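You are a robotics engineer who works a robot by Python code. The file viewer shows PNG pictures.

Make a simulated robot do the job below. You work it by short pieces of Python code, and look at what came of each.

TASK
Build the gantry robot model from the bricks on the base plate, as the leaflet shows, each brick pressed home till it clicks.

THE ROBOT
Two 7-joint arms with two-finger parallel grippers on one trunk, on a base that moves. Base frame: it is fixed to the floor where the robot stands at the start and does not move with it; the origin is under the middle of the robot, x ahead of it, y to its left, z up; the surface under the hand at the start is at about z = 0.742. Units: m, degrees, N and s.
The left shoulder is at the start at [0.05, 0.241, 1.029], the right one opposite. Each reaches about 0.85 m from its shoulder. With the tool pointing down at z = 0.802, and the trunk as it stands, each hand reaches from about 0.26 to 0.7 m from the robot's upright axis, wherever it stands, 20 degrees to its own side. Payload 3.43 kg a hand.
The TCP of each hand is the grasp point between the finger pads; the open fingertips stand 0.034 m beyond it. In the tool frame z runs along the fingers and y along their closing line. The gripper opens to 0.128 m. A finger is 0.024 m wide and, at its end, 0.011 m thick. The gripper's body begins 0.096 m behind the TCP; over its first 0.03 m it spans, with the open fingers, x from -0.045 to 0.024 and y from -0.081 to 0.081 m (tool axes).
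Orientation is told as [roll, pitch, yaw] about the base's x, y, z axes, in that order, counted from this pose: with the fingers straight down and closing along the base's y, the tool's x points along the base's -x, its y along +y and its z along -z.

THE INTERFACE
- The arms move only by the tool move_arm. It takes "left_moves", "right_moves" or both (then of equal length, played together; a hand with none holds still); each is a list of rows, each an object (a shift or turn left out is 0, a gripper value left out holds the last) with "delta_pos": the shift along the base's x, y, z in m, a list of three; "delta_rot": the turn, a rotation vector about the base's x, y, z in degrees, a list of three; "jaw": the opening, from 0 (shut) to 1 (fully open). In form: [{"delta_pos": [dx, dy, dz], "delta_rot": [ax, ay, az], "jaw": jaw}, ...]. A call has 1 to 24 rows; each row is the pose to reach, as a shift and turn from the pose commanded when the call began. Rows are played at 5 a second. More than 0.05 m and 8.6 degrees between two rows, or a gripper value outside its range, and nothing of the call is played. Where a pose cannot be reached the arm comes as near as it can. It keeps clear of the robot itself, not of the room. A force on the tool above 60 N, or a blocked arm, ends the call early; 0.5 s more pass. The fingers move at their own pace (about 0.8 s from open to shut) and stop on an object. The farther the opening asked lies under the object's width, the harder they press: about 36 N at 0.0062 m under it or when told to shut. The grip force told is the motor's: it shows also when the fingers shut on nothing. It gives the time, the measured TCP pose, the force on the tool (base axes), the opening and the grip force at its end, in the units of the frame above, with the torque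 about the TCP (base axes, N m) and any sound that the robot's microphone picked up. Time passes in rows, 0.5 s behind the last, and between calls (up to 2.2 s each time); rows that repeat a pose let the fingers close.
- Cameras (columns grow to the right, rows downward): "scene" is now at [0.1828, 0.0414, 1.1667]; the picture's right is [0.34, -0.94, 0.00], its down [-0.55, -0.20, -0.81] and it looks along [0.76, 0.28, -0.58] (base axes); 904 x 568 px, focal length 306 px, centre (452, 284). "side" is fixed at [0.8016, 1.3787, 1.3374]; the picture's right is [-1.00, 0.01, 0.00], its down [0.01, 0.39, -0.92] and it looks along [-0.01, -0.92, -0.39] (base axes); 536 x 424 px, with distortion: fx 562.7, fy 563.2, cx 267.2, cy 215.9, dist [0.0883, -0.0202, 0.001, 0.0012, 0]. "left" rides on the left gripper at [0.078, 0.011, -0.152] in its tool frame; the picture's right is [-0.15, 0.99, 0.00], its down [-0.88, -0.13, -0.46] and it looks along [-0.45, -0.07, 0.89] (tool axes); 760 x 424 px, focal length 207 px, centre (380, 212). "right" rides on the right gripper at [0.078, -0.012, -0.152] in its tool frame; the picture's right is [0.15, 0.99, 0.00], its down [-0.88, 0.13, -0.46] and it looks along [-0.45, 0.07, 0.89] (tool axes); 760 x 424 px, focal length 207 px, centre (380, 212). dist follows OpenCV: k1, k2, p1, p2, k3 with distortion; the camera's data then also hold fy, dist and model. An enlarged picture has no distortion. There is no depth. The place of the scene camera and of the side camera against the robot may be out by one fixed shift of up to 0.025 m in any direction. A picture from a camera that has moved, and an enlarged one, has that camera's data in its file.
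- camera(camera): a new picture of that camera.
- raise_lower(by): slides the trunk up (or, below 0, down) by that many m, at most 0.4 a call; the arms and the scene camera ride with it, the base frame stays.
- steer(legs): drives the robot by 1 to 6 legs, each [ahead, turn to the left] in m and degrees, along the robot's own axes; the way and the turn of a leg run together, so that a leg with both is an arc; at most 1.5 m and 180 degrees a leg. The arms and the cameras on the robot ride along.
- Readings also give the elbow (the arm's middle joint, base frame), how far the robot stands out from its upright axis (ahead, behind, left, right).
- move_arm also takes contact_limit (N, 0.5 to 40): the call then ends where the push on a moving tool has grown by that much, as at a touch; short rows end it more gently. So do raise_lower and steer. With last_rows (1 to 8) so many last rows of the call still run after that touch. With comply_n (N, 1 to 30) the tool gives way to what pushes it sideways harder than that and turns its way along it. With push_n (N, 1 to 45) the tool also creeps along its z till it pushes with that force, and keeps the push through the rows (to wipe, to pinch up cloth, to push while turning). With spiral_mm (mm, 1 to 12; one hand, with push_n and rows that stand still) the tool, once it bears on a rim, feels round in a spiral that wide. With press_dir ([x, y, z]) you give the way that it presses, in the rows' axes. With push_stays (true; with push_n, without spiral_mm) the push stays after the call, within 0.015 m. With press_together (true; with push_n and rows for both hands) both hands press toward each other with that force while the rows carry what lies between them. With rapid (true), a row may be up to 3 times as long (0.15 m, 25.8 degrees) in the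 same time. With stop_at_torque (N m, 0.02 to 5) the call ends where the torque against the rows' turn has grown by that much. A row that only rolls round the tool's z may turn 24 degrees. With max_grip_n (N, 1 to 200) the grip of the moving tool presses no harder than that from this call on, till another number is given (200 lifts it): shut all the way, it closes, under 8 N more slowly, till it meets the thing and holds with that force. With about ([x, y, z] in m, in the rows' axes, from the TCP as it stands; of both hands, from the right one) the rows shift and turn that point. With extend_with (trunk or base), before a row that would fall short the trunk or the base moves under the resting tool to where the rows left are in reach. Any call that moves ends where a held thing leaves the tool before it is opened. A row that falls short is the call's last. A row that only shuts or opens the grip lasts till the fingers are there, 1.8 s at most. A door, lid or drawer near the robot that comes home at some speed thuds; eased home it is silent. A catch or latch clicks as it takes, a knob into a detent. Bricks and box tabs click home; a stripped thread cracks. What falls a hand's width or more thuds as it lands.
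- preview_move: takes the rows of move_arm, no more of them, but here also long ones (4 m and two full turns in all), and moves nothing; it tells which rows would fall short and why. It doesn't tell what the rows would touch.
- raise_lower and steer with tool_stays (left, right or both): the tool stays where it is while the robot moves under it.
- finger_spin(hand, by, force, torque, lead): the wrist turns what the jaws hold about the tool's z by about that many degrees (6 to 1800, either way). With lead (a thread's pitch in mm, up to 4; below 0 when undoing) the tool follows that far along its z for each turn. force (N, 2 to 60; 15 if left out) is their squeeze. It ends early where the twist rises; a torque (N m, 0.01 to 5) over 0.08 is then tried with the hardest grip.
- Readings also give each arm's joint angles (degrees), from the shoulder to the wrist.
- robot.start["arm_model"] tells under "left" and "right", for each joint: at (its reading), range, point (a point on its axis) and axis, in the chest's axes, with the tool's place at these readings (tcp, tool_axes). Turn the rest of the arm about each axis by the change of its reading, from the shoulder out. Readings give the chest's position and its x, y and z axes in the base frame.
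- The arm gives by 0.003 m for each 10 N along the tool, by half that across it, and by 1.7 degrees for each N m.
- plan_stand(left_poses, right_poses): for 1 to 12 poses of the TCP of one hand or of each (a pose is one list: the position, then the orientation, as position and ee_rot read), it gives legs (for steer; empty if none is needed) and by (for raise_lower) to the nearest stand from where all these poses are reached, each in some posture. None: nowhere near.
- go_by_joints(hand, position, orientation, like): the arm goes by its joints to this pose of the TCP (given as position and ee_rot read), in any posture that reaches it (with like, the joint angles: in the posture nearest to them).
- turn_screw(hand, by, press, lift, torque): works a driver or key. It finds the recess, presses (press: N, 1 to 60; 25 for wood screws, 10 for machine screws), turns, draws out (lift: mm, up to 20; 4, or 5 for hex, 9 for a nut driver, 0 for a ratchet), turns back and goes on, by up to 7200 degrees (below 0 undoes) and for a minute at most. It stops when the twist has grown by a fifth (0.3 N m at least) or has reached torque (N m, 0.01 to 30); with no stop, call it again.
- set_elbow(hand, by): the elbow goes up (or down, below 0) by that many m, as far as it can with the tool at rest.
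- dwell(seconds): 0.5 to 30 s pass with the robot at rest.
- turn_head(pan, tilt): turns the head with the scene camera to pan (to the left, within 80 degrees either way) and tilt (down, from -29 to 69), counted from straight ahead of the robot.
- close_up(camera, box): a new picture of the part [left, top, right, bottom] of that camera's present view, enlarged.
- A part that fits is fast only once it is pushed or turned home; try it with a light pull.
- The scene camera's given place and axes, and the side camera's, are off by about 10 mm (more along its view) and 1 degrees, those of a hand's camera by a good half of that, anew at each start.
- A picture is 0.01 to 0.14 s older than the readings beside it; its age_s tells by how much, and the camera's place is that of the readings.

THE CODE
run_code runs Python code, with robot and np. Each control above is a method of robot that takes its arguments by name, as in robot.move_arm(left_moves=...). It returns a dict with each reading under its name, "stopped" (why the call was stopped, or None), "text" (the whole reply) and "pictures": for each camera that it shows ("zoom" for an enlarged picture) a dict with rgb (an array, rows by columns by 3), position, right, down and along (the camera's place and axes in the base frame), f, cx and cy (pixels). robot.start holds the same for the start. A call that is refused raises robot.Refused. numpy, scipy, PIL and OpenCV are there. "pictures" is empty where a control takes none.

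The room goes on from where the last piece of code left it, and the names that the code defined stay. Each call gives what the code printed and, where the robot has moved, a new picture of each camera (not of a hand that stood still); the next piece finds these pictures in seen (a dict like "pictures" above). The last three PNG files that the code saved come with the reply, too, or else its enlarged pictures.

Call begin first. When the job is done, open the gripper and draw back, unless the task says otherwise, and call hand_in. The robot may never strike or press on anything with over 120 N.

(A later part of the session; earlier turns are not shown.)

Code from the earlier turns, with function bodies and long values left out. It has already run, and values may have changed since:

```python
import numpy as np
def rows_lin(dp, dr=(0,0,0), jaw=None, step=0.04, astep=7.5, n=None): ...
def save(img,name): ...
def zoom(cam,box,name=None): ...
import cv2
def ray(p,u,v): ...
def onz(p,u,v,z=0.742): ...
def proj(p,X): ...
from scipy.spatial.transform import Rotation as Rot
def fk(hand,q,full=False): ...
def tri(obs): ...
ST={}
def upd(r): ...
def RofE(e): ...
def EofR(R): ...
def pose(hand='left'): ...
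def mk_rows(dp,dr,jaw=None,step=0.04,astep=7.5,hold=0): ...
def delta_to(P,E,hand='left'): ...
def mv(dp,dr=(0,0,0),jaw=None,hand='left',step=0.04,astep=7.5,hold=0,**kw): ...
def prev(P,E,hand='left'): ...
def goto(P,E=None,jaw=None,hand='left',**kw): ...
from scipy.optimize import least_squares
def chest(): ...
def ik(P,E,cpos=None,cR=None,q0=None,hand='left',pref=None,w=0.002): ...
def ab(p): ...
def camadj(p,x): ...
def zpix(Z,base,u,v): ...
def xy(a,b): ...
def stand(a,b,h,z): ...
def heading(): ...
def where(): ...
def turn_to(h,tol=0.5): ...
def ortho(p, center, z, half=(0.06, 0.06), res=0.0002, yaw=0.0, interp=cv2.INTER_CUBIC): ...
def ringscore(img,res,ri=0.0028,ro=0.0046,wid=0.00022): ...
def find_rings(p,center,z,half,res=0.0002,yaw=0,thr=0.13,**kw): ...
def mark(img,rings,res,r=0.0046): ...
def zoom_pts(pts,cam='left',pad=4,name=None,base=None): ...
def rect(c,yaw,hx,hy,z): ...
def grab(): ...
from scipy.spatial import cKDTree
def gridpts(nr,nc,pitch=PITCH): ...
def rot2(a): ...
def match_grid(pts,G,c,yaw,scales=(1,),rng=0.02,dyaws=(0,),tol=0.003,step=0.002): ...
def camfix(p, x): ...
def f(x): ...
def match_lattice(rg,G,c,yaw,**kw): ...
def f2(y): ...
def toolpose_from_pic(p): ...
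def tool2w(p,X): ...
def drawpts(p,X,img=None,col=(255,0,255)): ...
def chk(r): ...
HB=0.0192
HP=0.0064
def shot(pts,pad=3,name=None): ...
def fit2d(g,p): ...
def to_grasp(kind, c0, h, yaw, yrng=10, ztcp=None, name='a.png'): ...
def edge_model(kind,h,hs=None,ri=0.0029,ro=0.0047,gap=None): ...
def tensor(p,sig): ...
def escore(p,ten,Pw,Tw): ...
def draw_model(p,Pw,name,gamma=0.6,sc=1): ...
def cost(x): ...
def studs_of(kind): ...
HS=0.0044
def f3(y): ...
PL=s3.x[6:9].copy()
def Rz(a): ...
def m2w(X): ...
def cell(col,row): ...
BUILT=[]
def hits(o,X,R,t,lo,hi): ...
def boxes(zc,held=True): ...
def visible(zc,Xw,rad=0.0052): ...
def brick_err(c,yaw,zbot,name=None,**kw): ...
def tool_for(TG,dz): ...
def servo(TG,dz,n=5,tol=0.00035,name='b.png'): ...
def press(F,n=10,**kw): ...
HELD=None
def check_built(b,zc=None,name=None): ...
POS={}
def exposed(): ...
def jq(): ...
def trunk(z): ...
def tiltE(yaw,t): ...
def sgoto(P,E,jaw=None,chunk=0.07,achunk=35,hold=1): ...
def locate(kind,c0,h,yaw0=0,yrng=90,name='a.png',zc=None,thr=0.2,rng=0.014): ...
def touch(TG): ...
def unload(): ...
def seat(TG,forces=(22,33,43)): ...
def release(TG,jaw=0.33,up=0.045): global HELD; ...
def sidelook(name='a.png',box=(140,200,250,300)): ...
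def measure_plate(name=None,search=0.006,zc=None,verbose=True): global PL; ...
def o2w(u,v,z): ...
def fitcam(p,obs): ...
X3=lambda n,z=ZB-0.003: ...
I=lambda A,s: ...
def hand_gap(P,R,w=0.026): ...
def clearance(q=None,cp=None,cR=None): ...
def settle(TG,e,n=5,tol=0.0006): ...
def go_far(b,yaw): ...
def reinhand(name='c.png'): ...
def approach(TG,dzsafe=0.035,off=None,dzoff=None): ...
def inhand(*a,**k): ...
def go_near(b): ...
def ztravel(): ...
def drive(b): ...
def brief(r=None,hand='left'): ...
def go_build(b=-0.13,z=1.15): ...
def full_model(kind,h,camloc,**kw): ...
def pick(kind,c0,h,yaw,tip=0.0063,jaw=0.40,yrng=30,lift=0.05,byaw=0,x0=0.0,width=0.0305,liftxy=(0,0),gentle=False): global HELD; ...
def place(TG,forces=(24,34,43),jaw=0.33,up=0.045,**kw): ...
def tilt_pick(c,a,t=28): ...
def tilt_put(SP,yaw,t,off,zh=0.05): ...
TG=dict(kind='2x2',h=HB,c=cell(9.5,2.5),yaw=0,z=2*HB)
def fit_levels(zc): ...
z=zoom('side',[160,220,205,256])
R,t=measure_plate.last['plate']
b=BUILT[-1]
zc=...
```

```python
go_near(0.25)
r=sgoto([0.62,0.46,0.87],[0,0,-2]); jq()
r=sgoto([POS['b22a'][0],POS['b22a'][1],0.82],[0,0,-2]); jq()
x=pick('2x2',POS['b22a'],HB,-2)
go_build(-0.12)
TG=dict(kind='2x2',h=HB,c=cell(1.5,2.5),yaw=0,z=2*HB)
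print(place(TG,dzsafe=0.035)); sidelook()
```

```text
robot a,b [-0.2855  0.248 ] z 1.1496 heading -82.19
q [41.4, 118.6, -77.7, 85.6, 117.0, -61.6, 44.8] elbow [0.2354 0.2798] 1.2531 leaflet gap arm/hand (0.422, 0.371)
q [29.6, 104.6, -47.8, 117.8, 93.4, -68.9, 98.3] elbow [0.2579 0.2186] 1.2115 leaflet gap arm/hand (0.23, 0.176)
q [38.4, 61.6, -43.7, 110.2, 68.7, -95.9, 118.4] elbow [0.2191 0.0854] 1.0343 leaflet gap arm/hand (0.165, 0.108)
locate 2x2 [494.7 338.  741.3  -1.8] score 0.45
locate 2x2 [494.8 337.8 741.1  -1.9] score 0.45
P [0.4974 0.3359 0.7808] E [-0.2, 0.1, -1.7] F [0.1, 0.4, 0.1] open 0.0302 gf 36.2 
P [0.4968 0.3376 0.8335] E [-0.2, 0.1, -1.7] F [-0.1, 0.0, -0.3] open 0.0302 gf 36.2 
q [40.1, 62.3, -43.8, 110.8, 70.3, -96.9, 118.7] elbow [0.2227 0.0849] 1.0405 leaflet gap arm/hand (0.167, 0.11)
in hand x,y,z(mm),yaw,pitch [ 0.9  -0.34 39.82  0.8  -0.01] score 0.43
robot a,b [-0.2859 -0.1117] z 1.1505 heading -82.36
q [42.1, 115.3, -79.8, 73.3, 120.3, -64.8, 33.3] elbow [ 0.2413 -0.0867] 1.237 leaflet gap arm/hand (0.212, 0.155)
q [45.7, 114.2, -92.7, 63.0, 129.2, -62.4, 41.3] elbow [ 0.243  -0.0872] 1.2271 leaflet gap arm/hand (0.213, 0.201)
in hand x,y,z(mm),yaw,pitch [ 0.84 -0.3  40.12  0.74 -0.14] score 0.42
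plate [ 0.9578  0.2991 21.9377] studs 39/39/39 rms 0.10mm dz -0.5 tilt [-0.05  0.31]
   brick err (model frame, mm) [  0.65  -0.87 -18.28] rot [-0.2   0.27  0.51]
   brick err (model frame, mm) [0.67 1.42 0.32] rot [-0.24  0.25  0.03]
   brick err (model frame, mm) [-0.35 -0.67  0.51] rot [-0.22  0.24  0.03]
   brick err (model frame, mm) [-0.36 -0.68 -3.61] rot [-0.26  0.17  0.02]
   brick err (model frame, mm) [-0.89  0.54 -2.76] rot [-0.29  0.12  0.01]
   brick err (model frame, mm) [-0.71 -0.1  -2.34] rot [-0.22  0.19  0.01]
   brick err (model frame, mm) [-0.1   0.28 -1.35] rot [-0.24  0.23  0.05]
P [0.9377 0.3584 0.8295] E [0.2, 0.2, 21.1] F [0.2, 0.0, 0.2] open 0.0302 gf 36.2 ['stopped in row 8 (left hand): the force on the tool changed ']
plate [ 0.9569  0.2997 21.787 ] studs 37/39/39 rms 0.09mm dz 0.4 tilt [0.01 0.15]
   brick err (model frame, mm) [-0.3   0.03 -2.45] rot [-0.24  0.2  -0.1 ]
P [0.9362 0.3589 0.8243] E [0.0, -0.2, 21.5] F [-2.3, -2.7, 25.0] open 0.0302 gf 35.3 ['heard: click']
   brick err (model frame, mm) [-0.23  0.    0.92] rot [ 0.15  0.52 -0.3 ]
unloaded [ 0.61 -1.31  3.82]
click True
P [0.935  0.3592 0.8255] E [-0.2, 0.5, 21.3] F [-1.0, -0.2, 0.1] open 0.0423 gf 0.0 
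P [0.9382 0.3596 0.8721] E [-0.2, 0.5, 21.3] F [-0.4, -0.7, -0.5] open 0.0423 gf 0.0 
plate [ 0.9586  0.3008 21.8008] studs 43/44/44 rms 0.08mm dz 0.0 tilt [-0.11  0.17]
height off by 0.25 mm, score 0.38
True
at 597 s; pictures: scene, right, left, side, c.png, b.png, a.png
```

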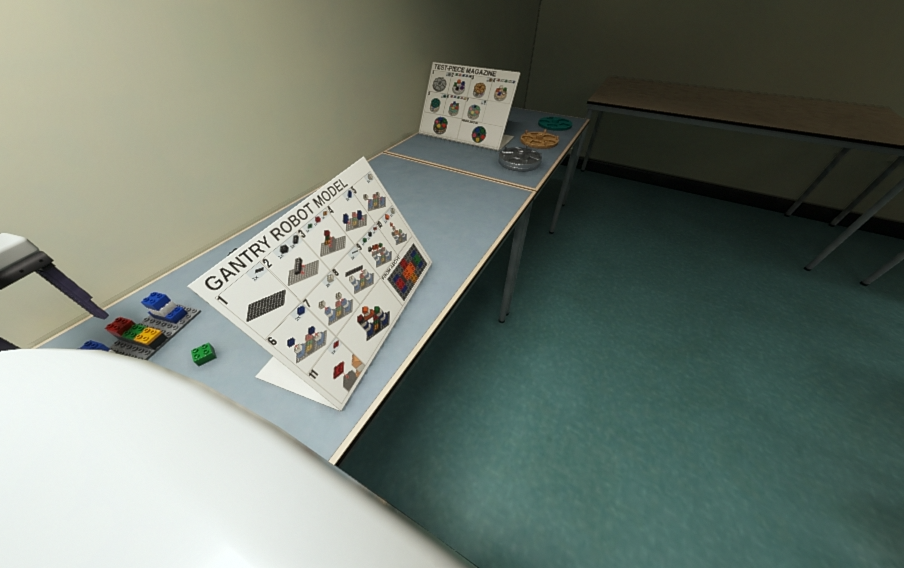

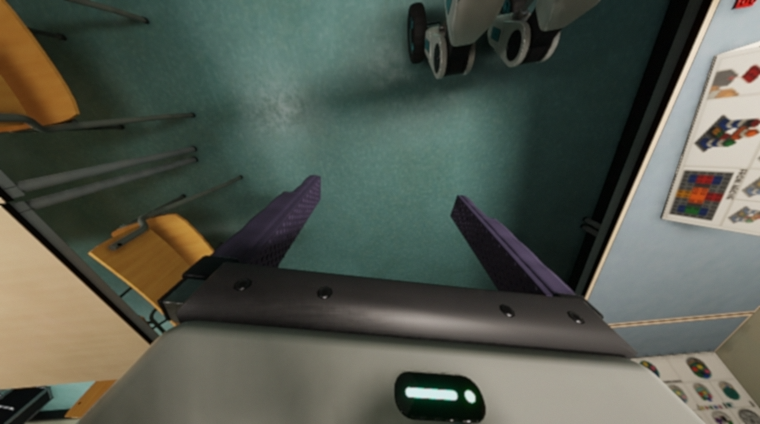

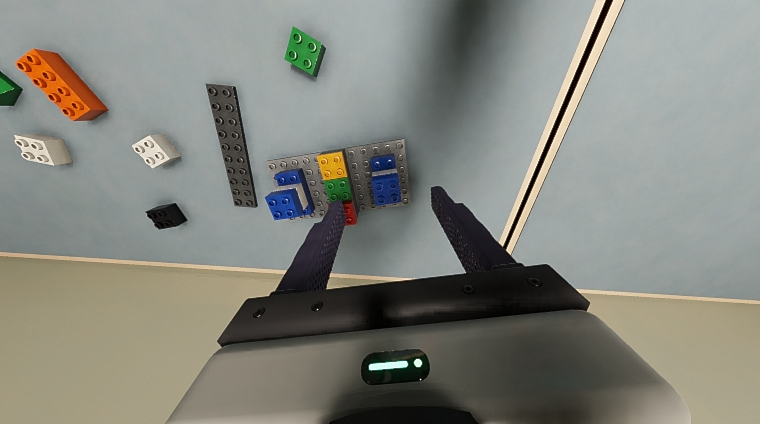

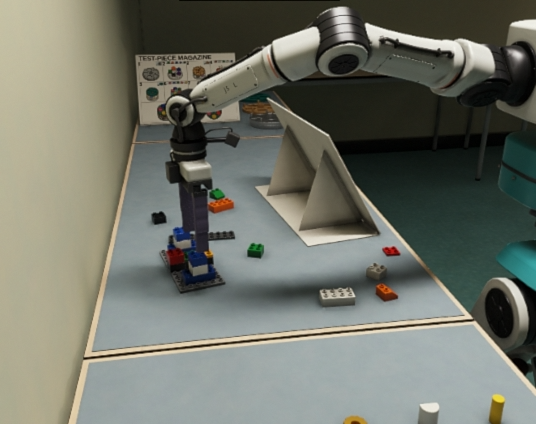

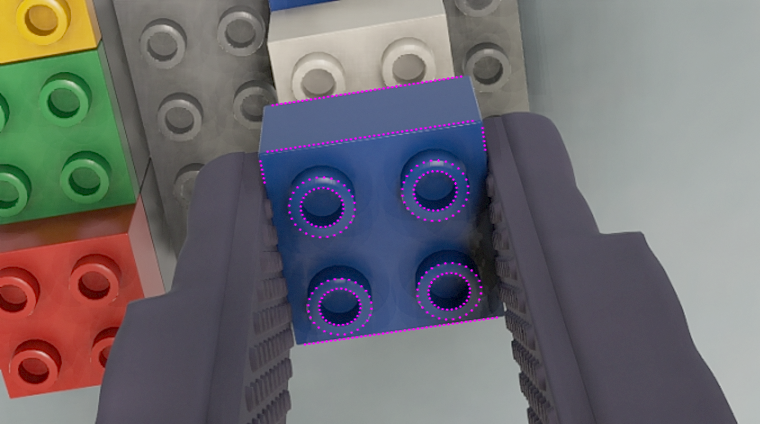

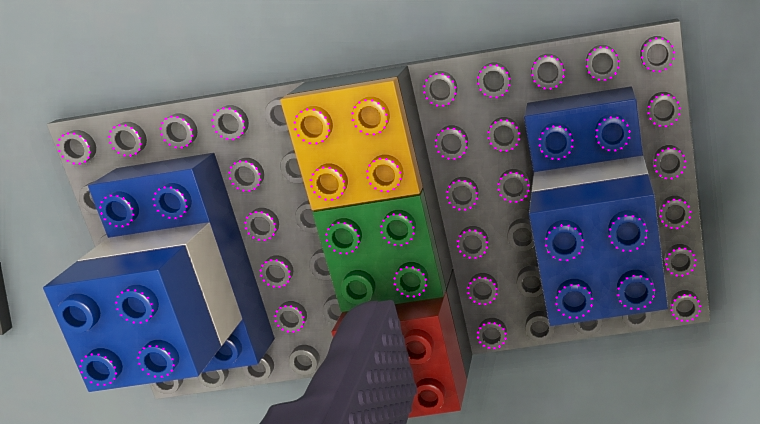

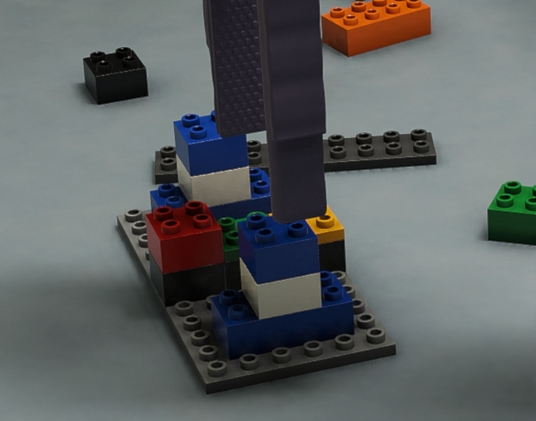

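```python
go_near(0.25)
r=sgoto([0.65,0.46,0.87],[0,0,-39]); jq()
r=sgoto([POS['w3'][0],POS['w3'][1],0.82],[0,0,-39]); jq()
x=pick('2x2',POS['w3'],HB,-39)
go_build(-0.12)
TG=dict(kind='2x2',h=HB,c=cell(1.5,2.5),yaw=0,z=3*HB)
print(place(TG,dzsafe=0.035)); sidelook()
```

```text
robot a,b [-0.2857  0.2529] z 1.1508 heading -82.27
q [40.5, 118.7, -77.2, 86.2, 116.6, -61.1, 45.9] elbow [0.2364 0.2838] 1.2535 leaflet gap arm/hand (0.422, 0.372)
q [34.5, 102.2, -51.4, 110.6, 94.1, -71.2, 54.8] elbow [0.261  0.2227] 1.1993 leaflet gap arm/hand (0.228, 0.182)
q [40.4, 68.9, -46.8, 103.0, 73.7, -89.3, 70.7] elbow [0.2374 0.1141] 1.0641 leaflet gap arm/hand (0.13, 0.101)
locate 2x2 [561.  345.3 741.8 -40.5] score 0.50
locate 2x2 [561.  344.6 742.3 -40.4] score 0.51
P [0.5624 0.3454 0.782 ] E [0.4, 0.0, -40.4] F [-0.6, -0.2, -0.3] open 0.0306 gf 35.7 
P [0.5628 0.3466 0.8327] E [0.4, 0.0, -40.4] F [-0.9, 0.4, 0.0] open 0.0306 gf 36.1 
q [41.4, 69.4, -45.6, 103.3, 74.4, -91.7, 69.4] elbow [0.2399 0.1127] 1.0664 leaflet gap arm/hand (0.131, 0.101)
in hand x,y,z(mm),yaw,pitch [ 0.81 -0.26 40.76  0.49 -0.39] score 0.51
robot a,b [-0.2875 -0.1228] z 1.1482 heading -82.18
q [44.6, 115.3, -80.6, 73.6, 118.8, -65.5, -4.5] elbow [ 0.2428 -0.0931] 1.2307 leaflet gap arm/hand (0.205, 0.187)
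q [42.4, 116.6, -90.4, 63.1, 132.1, -64.1, 39.3] elbow [ 0.2423 -0.0934] 1.2403 leaflet gap arm/hand (0.211, 0.202)
in hand x,y,z(mm),yaw,pitch [ 0.85 -0.28 40.89  0.42 -0.38] score 0.49
plate [ 0.9583  0.2997 21.7279] studs 40/40/40 rms 0.10mm dz 1.2 tilt [0.05 0.25]
   brick err (model frame, mm) [  0.18  -0.67 -18.74] rot [0.03 0.08 0.33]
   brick err (model frame, mm) [-0.15  0.05 -0.04] rot [0.06 0.06 0.46]
   brick err (model frame, mm) [-0.59 -0.22 -0.36] rot [ 0.02  0.05 -0.05]
   brick err (model frame, mm) [-0.61 -0.22 -4.4 ] rot [ 0.01  0.03 -0.06]
   brick err (model frame, mm) [-0.01 -1.28 -2.43] rot [ 0.02  0.04 -0.03]
   brick err (model frame, mm) [ 0.73  0.14 -1.83] rot [ 0.05  0.06 -0.03]
   brick err (model frame, mm) [-0.7  -0.62 -2.56] rot [ 0.04  0.07 -0.06]
P [0.9359 0.359  0.8492] E [0.0, 0.6, 21.5] F [-0.2, 0.1, -0.2] open 0.0306 gf 35.9 ['stopped in row 7 (left hand): the force on the tool changed ']
plate [ 0.9577  0.3005 21.7819] studs 39/39/39 rms 0.10mm dz 0.4 tilt [0.1 0.2]
   brick err (model frame, mm) [-0.04 -0.13 -2.49] rot [ 0.02  0.07 -0.14]
P [0.9368 0.3599 0.8461] E [-0.2, 0.5, 21.6] F [-1.4, -2.0, 23.3] open 0.0306 gf 35.5 ['heard: click']
   brick err (model frame, mm) [-0.06 -0.15  0.84] rot [ 0.22  0.16 -0.27]
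unloaded [ 0.69 -1.27  3.36]
click True
P [0.9368 0.3599 0.8463] E [-0.1, 0.5, 21.5] F [-0.3, -0.6, -1.2] open 0.0421 gf 0.0 
P [0.9358 0.3586 0.8895] E [-0.1, 0.5, 21.5] F [-0.1, -0.3, -0.8] open 0.0421 gf 0.2 
plate [ 0.9579  0.2996 21.7348] studs 42/42/42 rms 0.09mm dz -0.1 tilt [-0.1   0.25]
height off by 0.25 mm, score 0.48
True
at 642 s; pictures: scene, right, left, side, c.png, b.png, a.png
```

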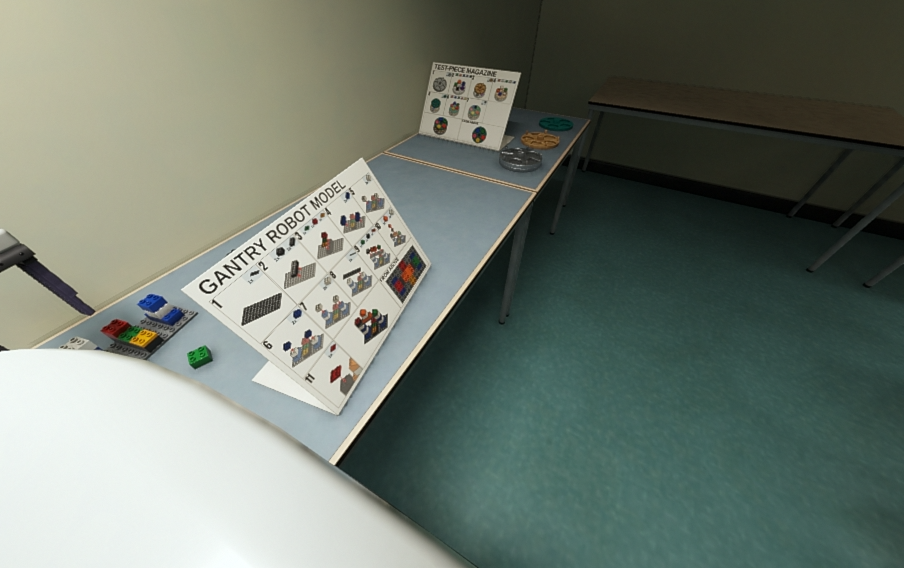

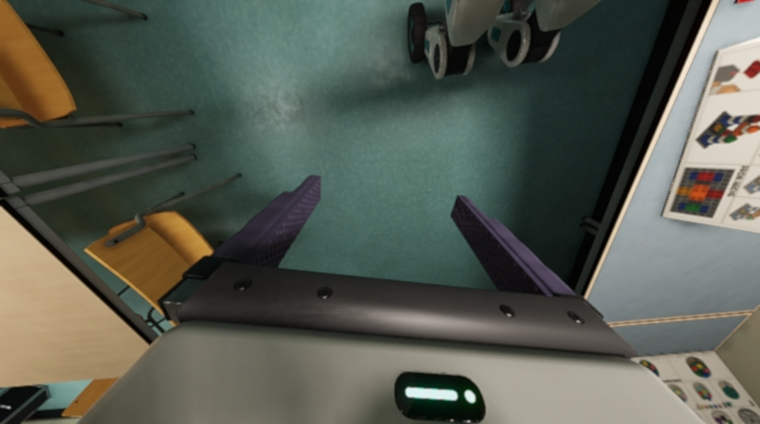

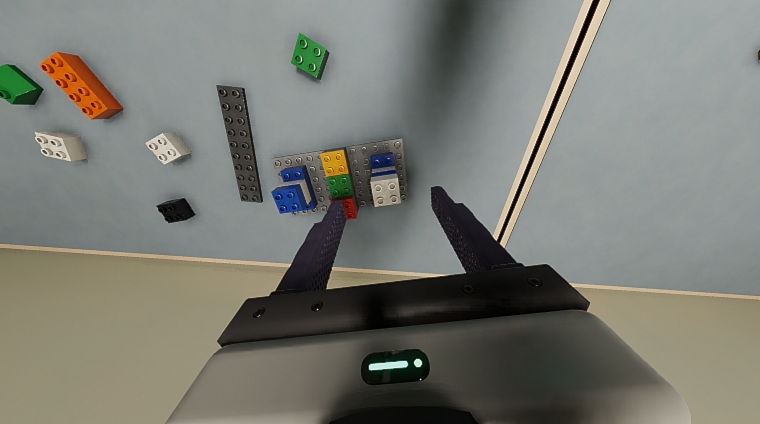

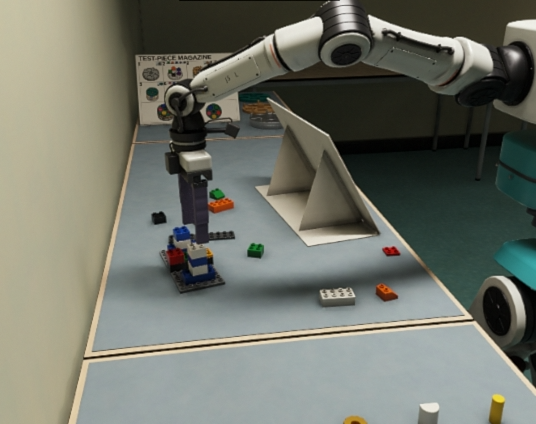

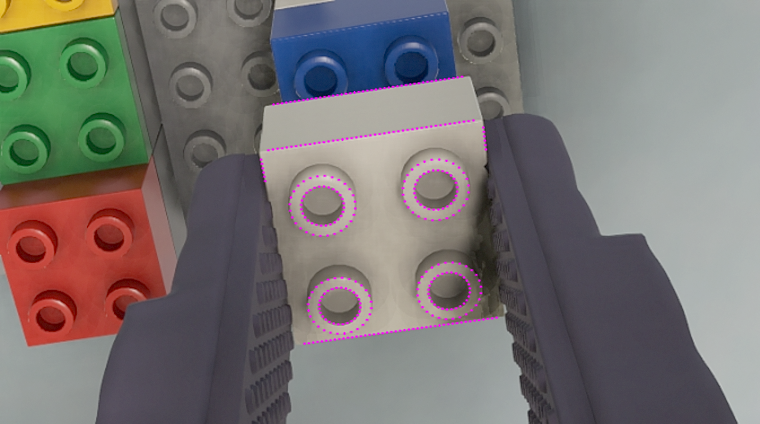

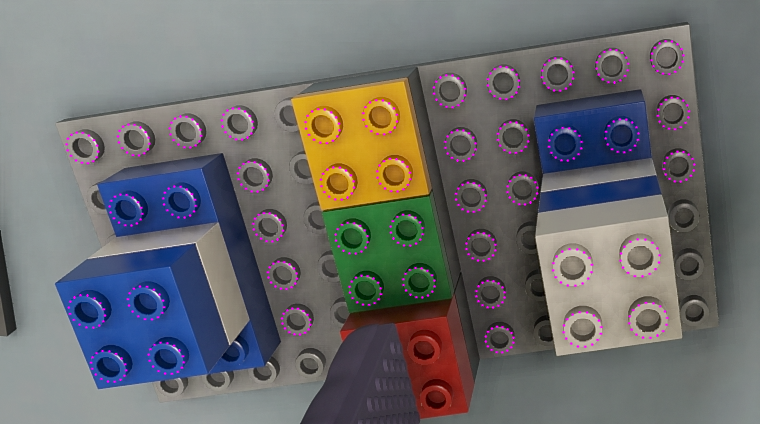

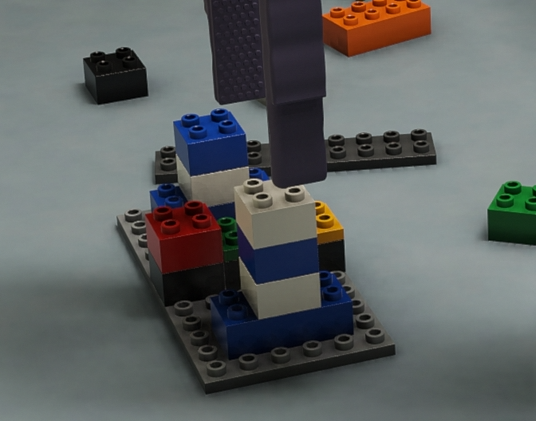

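```python
go_far(-0.38,36)
r=sgoto([POS['w5'][0],POS['w5'][1],0.93],[0,0,36]); jq()
r=sgoto([POS['w5'][0],POS['w5'][1],0.82],[0,0,36]); jq()
x=pick('2x2',POS['w5'],HB,36)
go_build(-0.16)
if ST['left_joint angles'][4]>130: upd(robot.set_elbow(hand='left',by=-0.03)); jq()
TG=dict(kind='2x2',h=HB,c=cell(9.5,2.5),yaw=0,z=3*HB)
print(place(TG,dzsafe=0.035)); sidelook()
```

```text
robot a,b [-0.2874 -0.3809] z 1.223 heading -82.4
q [41.2, 118.5, -87.3, 64.1, 130.8, -65.9, 40.9] elbow [ 0.2354 -0.3467] 1.3224 leaflet gap arm/hand (0.215, 0.18)
q [37.4, 112.8, -86.0, 65.9, 130.7, -59.6, 60.8] elbow [ 0.2484 -0.369 ] 1.3072 leaflet gap arm/hand (0.204, 0.137)
q [40.3, 99.3, -101.5, 57.0, 140.2, -48.5, 55.1] elbow [ 0.2653 -0.4086] 1.2437 leaflet gap arm/hand (0.147, 0.123)
locate 2x2 [964.7  56.8 742.   36.6] score 0.44
locate 2x2 [964.7  55.8 741.8  36.5] score 0.43
P [0.966  0.0533 0.7832] E [0.1, 0.1, 36.5] F [0.4, -0.2, 0.1] open 0.0303 gf 35.9 
P [0.9673 0.055  0.8342] E [0.1, 0.1, 36.5] F [-0.1, -0.2, 0.4] open 0.0303 gf 36.0 
q [39.7, 100.6, -98.9, 57.7, 137.9, -50.4, 57.0] elbow [ 0.2609 -0.4028] 1.252 leaflet gap arm/hand (0.154, 0.124)
in hand x,y,z(mm),yaw,pitch [-0.49 -0.32 41.47  0.13 -0.02] score 0.46
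robot a,b [-0.2871 -0.1561] z 1.2228 heading -82.4
q [35.8, 116.9, -75.9, 72.6, 124.6, -65.0, 69.8] elbow [ 0.242  -0.1419] 1.2524 leaflet gap arm/hand (0.191, 0.139)
q [36.6, 101.7, -70.9, 44.9, 121.6, -74.5, 44.2] elbow [ 0.262 -0.191] 1.1922 leaflet gap arm/hand (0.144, 0.2)
in hand x,y,z(mm),yaw,pitch [-0.32 -0.31 40.92  0.22 -0.29] score 0.49
plate [ 0.9572  0.299  21.7455] studs 36/41/41 rms 0.10mm dz 0.7 tilt [-0.08  0.08]
   brick err (model frame, mm) [ -0.34  -0.52 -19.98] rot [-0.12  0.4   0.28]
   brick err (model frame, mm) [ 0.65 -0.27  0.2 ] rot [-0.25  0.84  0.25]
   brick err (model frame, mm) [0.05 0.51 0.13] rot [ 0.01 -0.01  0.24]
   brick err (model frame, mm) [ 0.06  0.48 -3.81] rot [ 0.01 -0.    0.25]
   brick err (model frame, mm) [-0.65 -0.18 -2.29] rot [0.01 0.08 0.24]
   brick err (model frame, mm) [-0.23 -0.06 -2.25] rot [0.02 0.05 0.23]
   brick err (model frame, mm) [-0.03  0.12 -1.74] rot [0.05 0.07 0.22]
P [0.9822 0.2392 0.8494] E [-0.1, 0.5, 21.4] F [0.6, 0.3, 0.4] open 0.0303 gf 35.3 ['stopped in row 8 (left hand): the force on the tool changed ']
plate [ 0.9581  0.2992 21.6784] studs 37/40/40 rms 0.11mm dz 1.2 tilt [-0.17  0.22]
   brick err (model frame, mm) [-0.26  0.14 -2.65] rot [0.03 0.07 0.05]
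P [0.9813 0.2399 0.845 ] E [-0.4, 0.5, 21.5] F [-2.1, -4.0, 24.5] open 0.0303 gf 35.8 ['heard: click']
   brick err (model frame, mm) [-0.25  0.07  0.55] rot [ 0.38  0.18 -0.1 ]
unloaded [ 1.33 -0.21  3.54]
click True
P [0.9831 0.2394 0.8459] E [-0.1, 0.4, 21.5] F [-0.7, 0.0, -0.3] open 0.0423 gf 0.2 
P [0.9828 0.2392 0.8898] E [-0.1, 0.5, 21.5] F [0.1, 0.4, 0.2] open 0.0423 gf 0.1 
plate [ 0.9576  0.2999 21.6479] studs 39/43/43 rms 0.11mm dz 0.3 tilt [-0.18  0.23]
height off by 0.50 mm, score 0.48
True
at 678 s; pictures: scene, right, left, side, c.png, b.png, a.png
```

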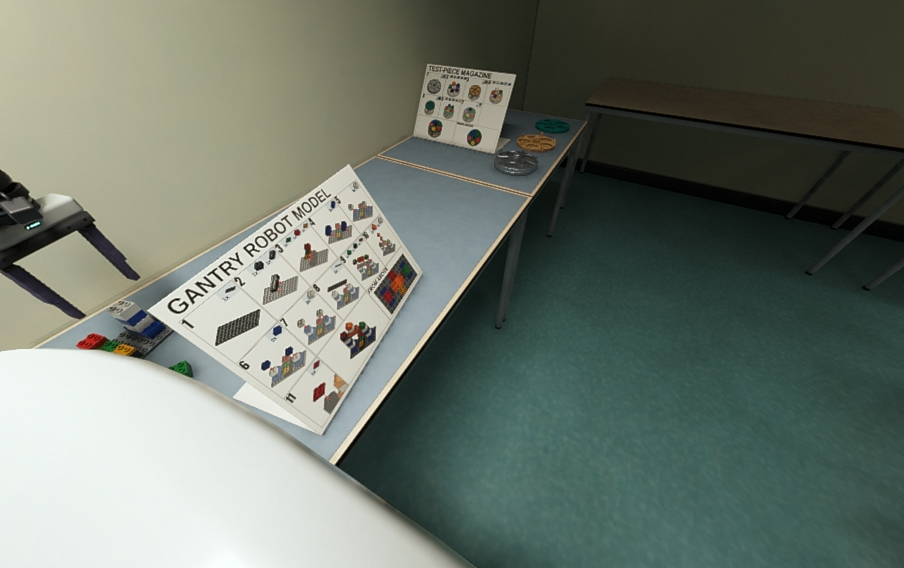

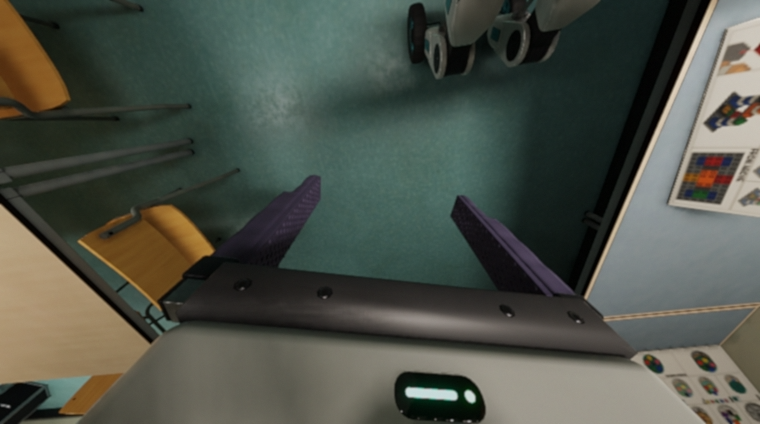

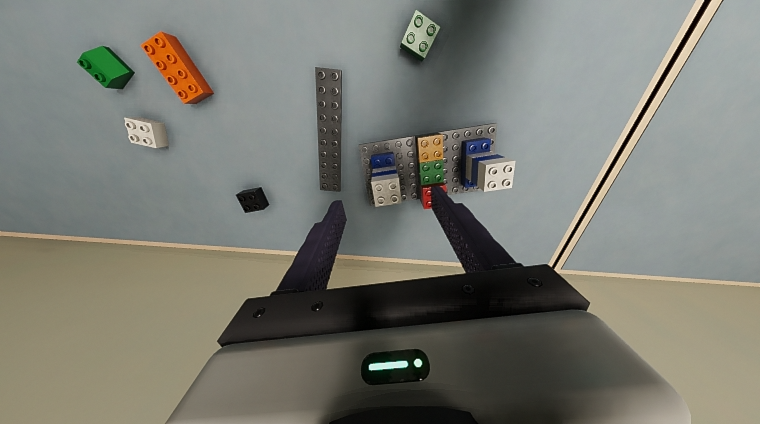

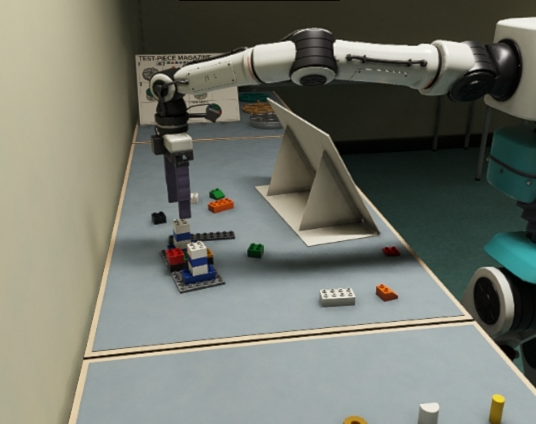

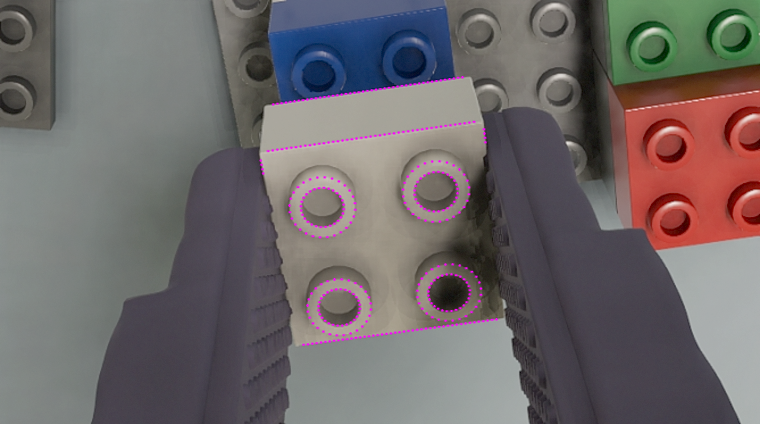

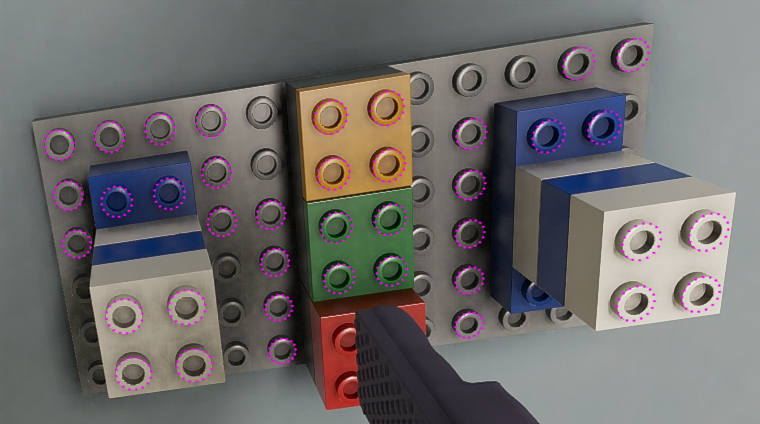

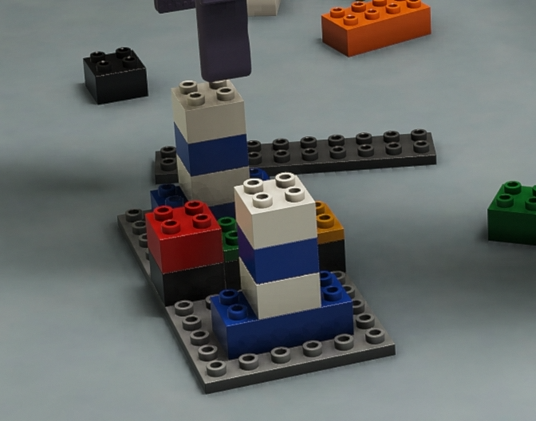

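```python
p=pose()[0]; sgoto([p[0],p[1],0.91],[0,0,22],jaw=0.36)
trunk(1.20); drive(-0.25); jq()
r=sgoto([0.94,0.148,0.90],[0,0,7]); jq()
r=sgoto([0.94,0.148,0.83],[0,0,7]); jq()
c,a=locate('2x10',np.array([0.94,0.148]),HP,7,8)
corner=m2w([[-0.048,-0.096,0],[0.048,-0.096,0],[-0.016,-0.08,0]])[:,:2]; print((corner-c)@rot2(a))
```

```text
robot a,b [-0.2876 -0.2512] z 1.1981 heading -82.45
q [35.7, 103.7, -65.9, 45.9, 118.9, -77.7, 46.0] elbow [ 0.2573 -0.2765] 1.2494 leaflet gap arm/hand (0.159, 0.201)
q [39.3, 110.5, -81.5, 68.5, 123.0, -60.9, 40.6] elbow [ 0.2508 -0.2468] 1.2711 leaflet gap arm/hand (0.176, 0.135)
q [39.8, 102.5, -90.4, 63.1, 127.6, -53.7, 36.9] elbow [ 0.2608 -0.2712] 1.2348 leaflet gap arm/hand (0.151, 0.132)
locate 2x10 [946.2 151.6 741.6   7.9] score 0.35
[[0.0079 0.0407]
 [0.1011 0.0635]
 [0.0352 0.0638]]
at 684 s; pictures: scene, right, left, side, a.png
```

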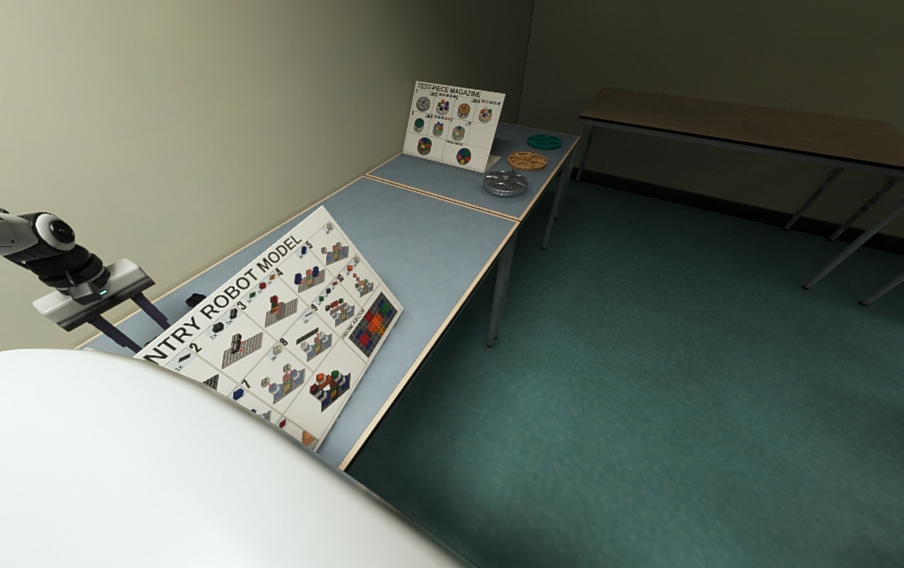

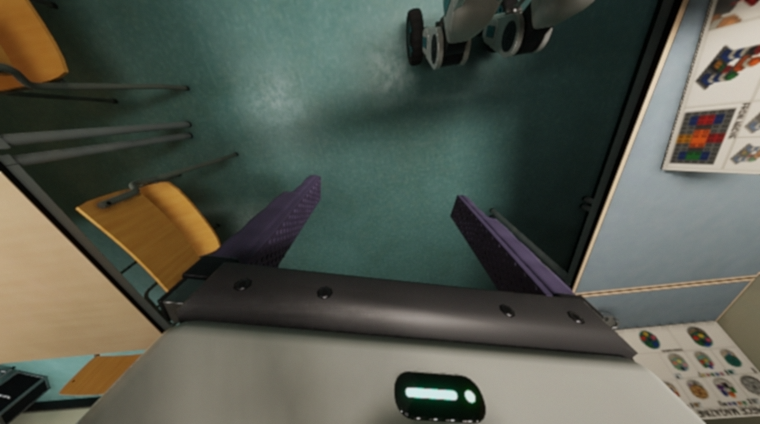

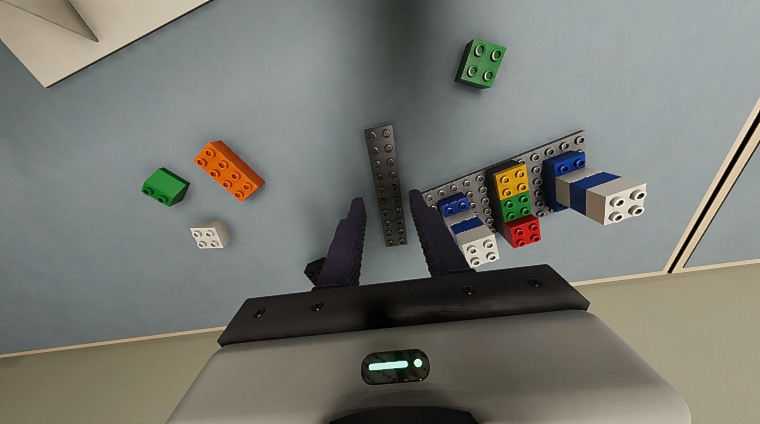

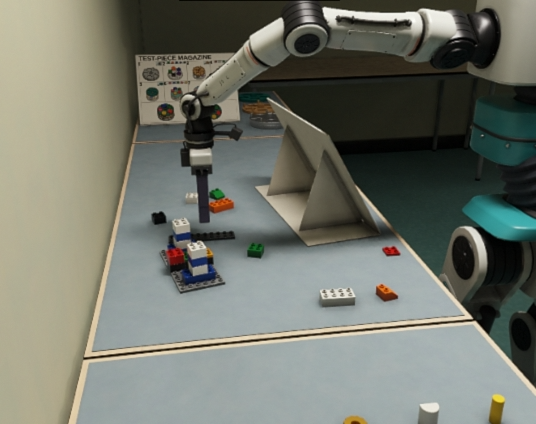

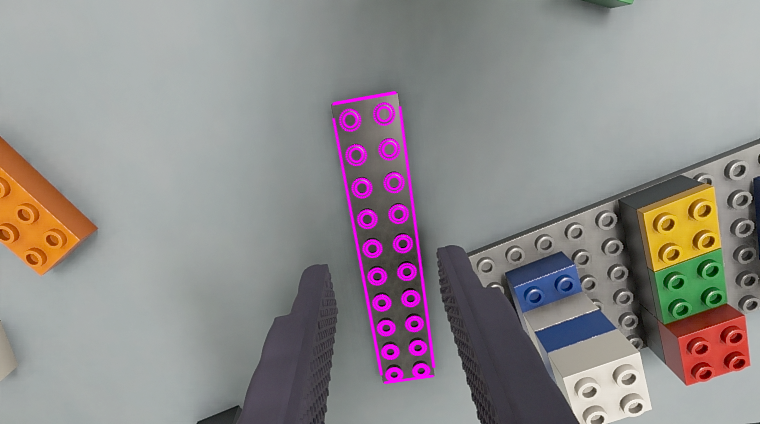

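```python
x=pick('2x10',c,HP,a,tip=0.0012,jaw=0.34,yrng=4,lift=0.05)
r=mv([0,0,0.09],step=0.02); brief(r)
x=inhand('2x10',HP,HELD['t'][2],name='c.png',free_pitch=True)
```

```text
locate 2x10 [946.3 151.6 741.5   8. ] score 0.35
locate 2x10 [947.2 151.5 742.2   8. ] score 0.34
P [0.9487 0.1506 0.7763] E [-0.2, 0.1, 7.9] F [0.2, -0.2, -0.1] open 0.0306 gf 36.4 
P [0.9468 0.1517 0.8281] E [-0.1, 0.2, 7.9] F [0.5, -0.3, -1.4] open 0.0306 gf 36.0 
q [39.8, 101.5, -91.4, 60.0, 130.0, -54.0, 35.1] elbow [ 0.2615 -0.2791] 1.2293 leaflet gap arm/hand (0.147, 0.142)
in hand x,y,z(mm),yaw,pitch [ 0.16 -0.26 35.85  0.09 -0.05] score 0.38
P [0.9484 0.1499 0.9186] E [-0.1, 0.2, 7.9] F [0.6, -0.6, 1.0] open 0.0306 gf 35.6 
in hand x,y,z(mm),yaw,pitch [ 0.12 -0.31 36.03  0.11 -0.16] score 0.42
at 691 s; pictures: scene, left, side, a.png, c.png
```

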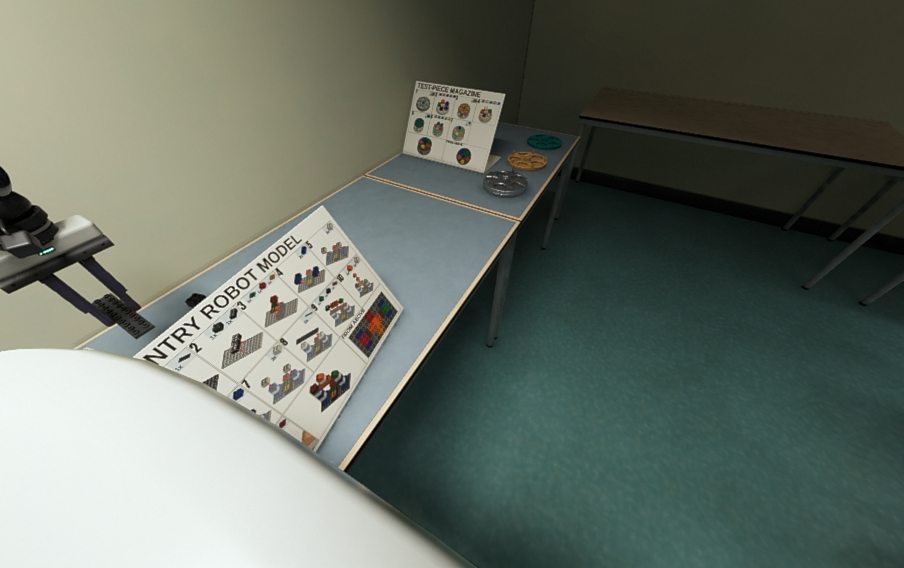

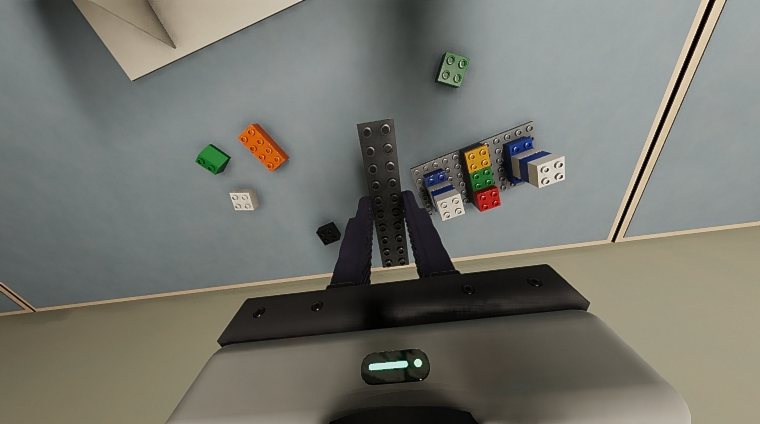

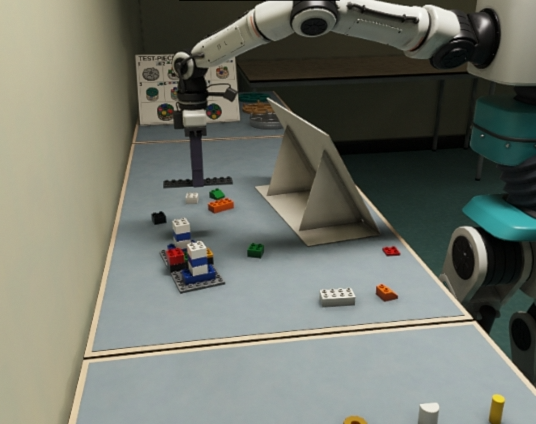

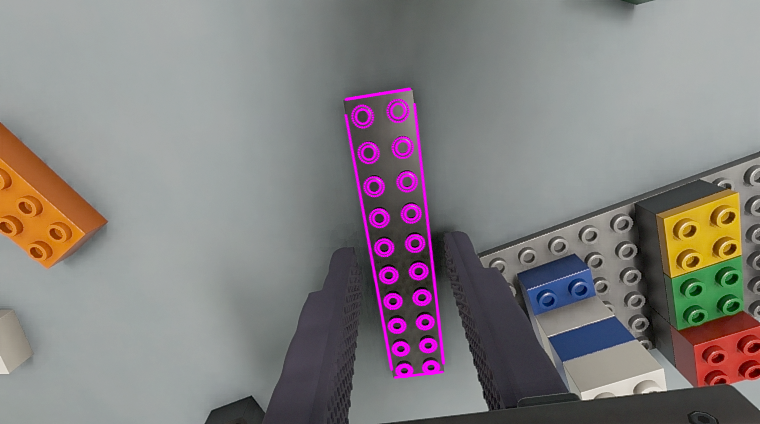

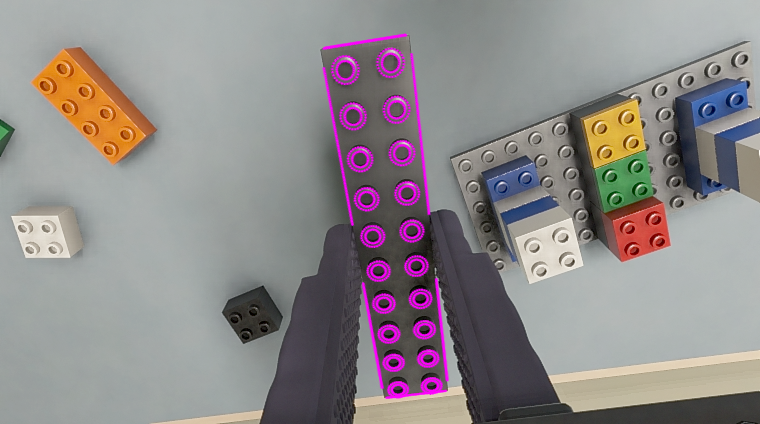

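```python
def top_offsets(idx):
    global exposed
    keep=exposed; S=keep()
    exposed=lambda:S[S[:,2]<0.035]
    try: measure_plate(verbose=True)
    finally: exposed=keep
    R,t=measure_plate.last['plate']
    for i in idx:
        b=BUILT[i]; X=np.c_[studs_of(b['kind'])@rot2(b['yaw']).T+b['c'],np.full(4,b['z']+b['h']+HS)]; Xw=X@R.T+t
        zc=shot(Xw,pad=14)
        if not visible(zc,Xw).all(): print('hidden',i); continue
        rg,_=find_rings(zc,Xw.mean(0),Xw[:,2].mean(),(0.02,0.02),0.00012,PL[2],thr=0.24,ri=0.003,ro=0.0046)
        d,ix=cKDTree(rg[:,:2]).query(Xw[:,:2]); print('top',i,'offset mm',((rg[ix,:2]-Xw[:,:2])@rot2(PL[2])*1000).round(2).tolist())
top_offsets([-2,-1])
go_build(-0.14,1.16)
r=sgoto([0.885,0.27,0.91],[0,0,-68]); jq()
top_offsets([-2,-1])
```

```text
plate [ 0.9563  0.2985 21.6925] studs 34/34/35 rms 0.06mm dz 0.1 tilt [-0.02  0.1 ]
top -2 offset mm [[0.28, 0.21], [0.38, 0.22], [0.3, 0.18], [0.4, 0.21]]
top -1 offset mm [[0.42, -0.12], [0.45, -0.11], [0.4, -0.13], [0.41, -0.12]]
robot a,b [-0.2877 -0.1384] z 1.1981 heading -81.8
q [38.7, 116.0, -78.2, 73.7, 122.4, -63.8, 42.8] elbow [ 0.2367 -0.1129] 1.2577 leaflet gap arm/hand (0.212, 0.146)
q [49.9, 120.3, -80.9, 83.0, 114.0, -67.1, -27.0] elbow [ 0.2307 -0.082 ] 1.255 leaflet gap arm/hand (0.213, 0.158)
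plate [ 0.9571  0.301  21.6436] studs 30/31/31 rms 0.08mm dz -0.5 tilt [0.13 0.08]
top -2 offset mm [[0.06, 0.1], [0.12, 0.12], [0.05, 0.16], [0.12, 0.19]]
hidden -1
at 699 s; pictures: scene, right, left, side, 1588_zoom.png, 1590_zoom.png, 1592_zoom.png
```

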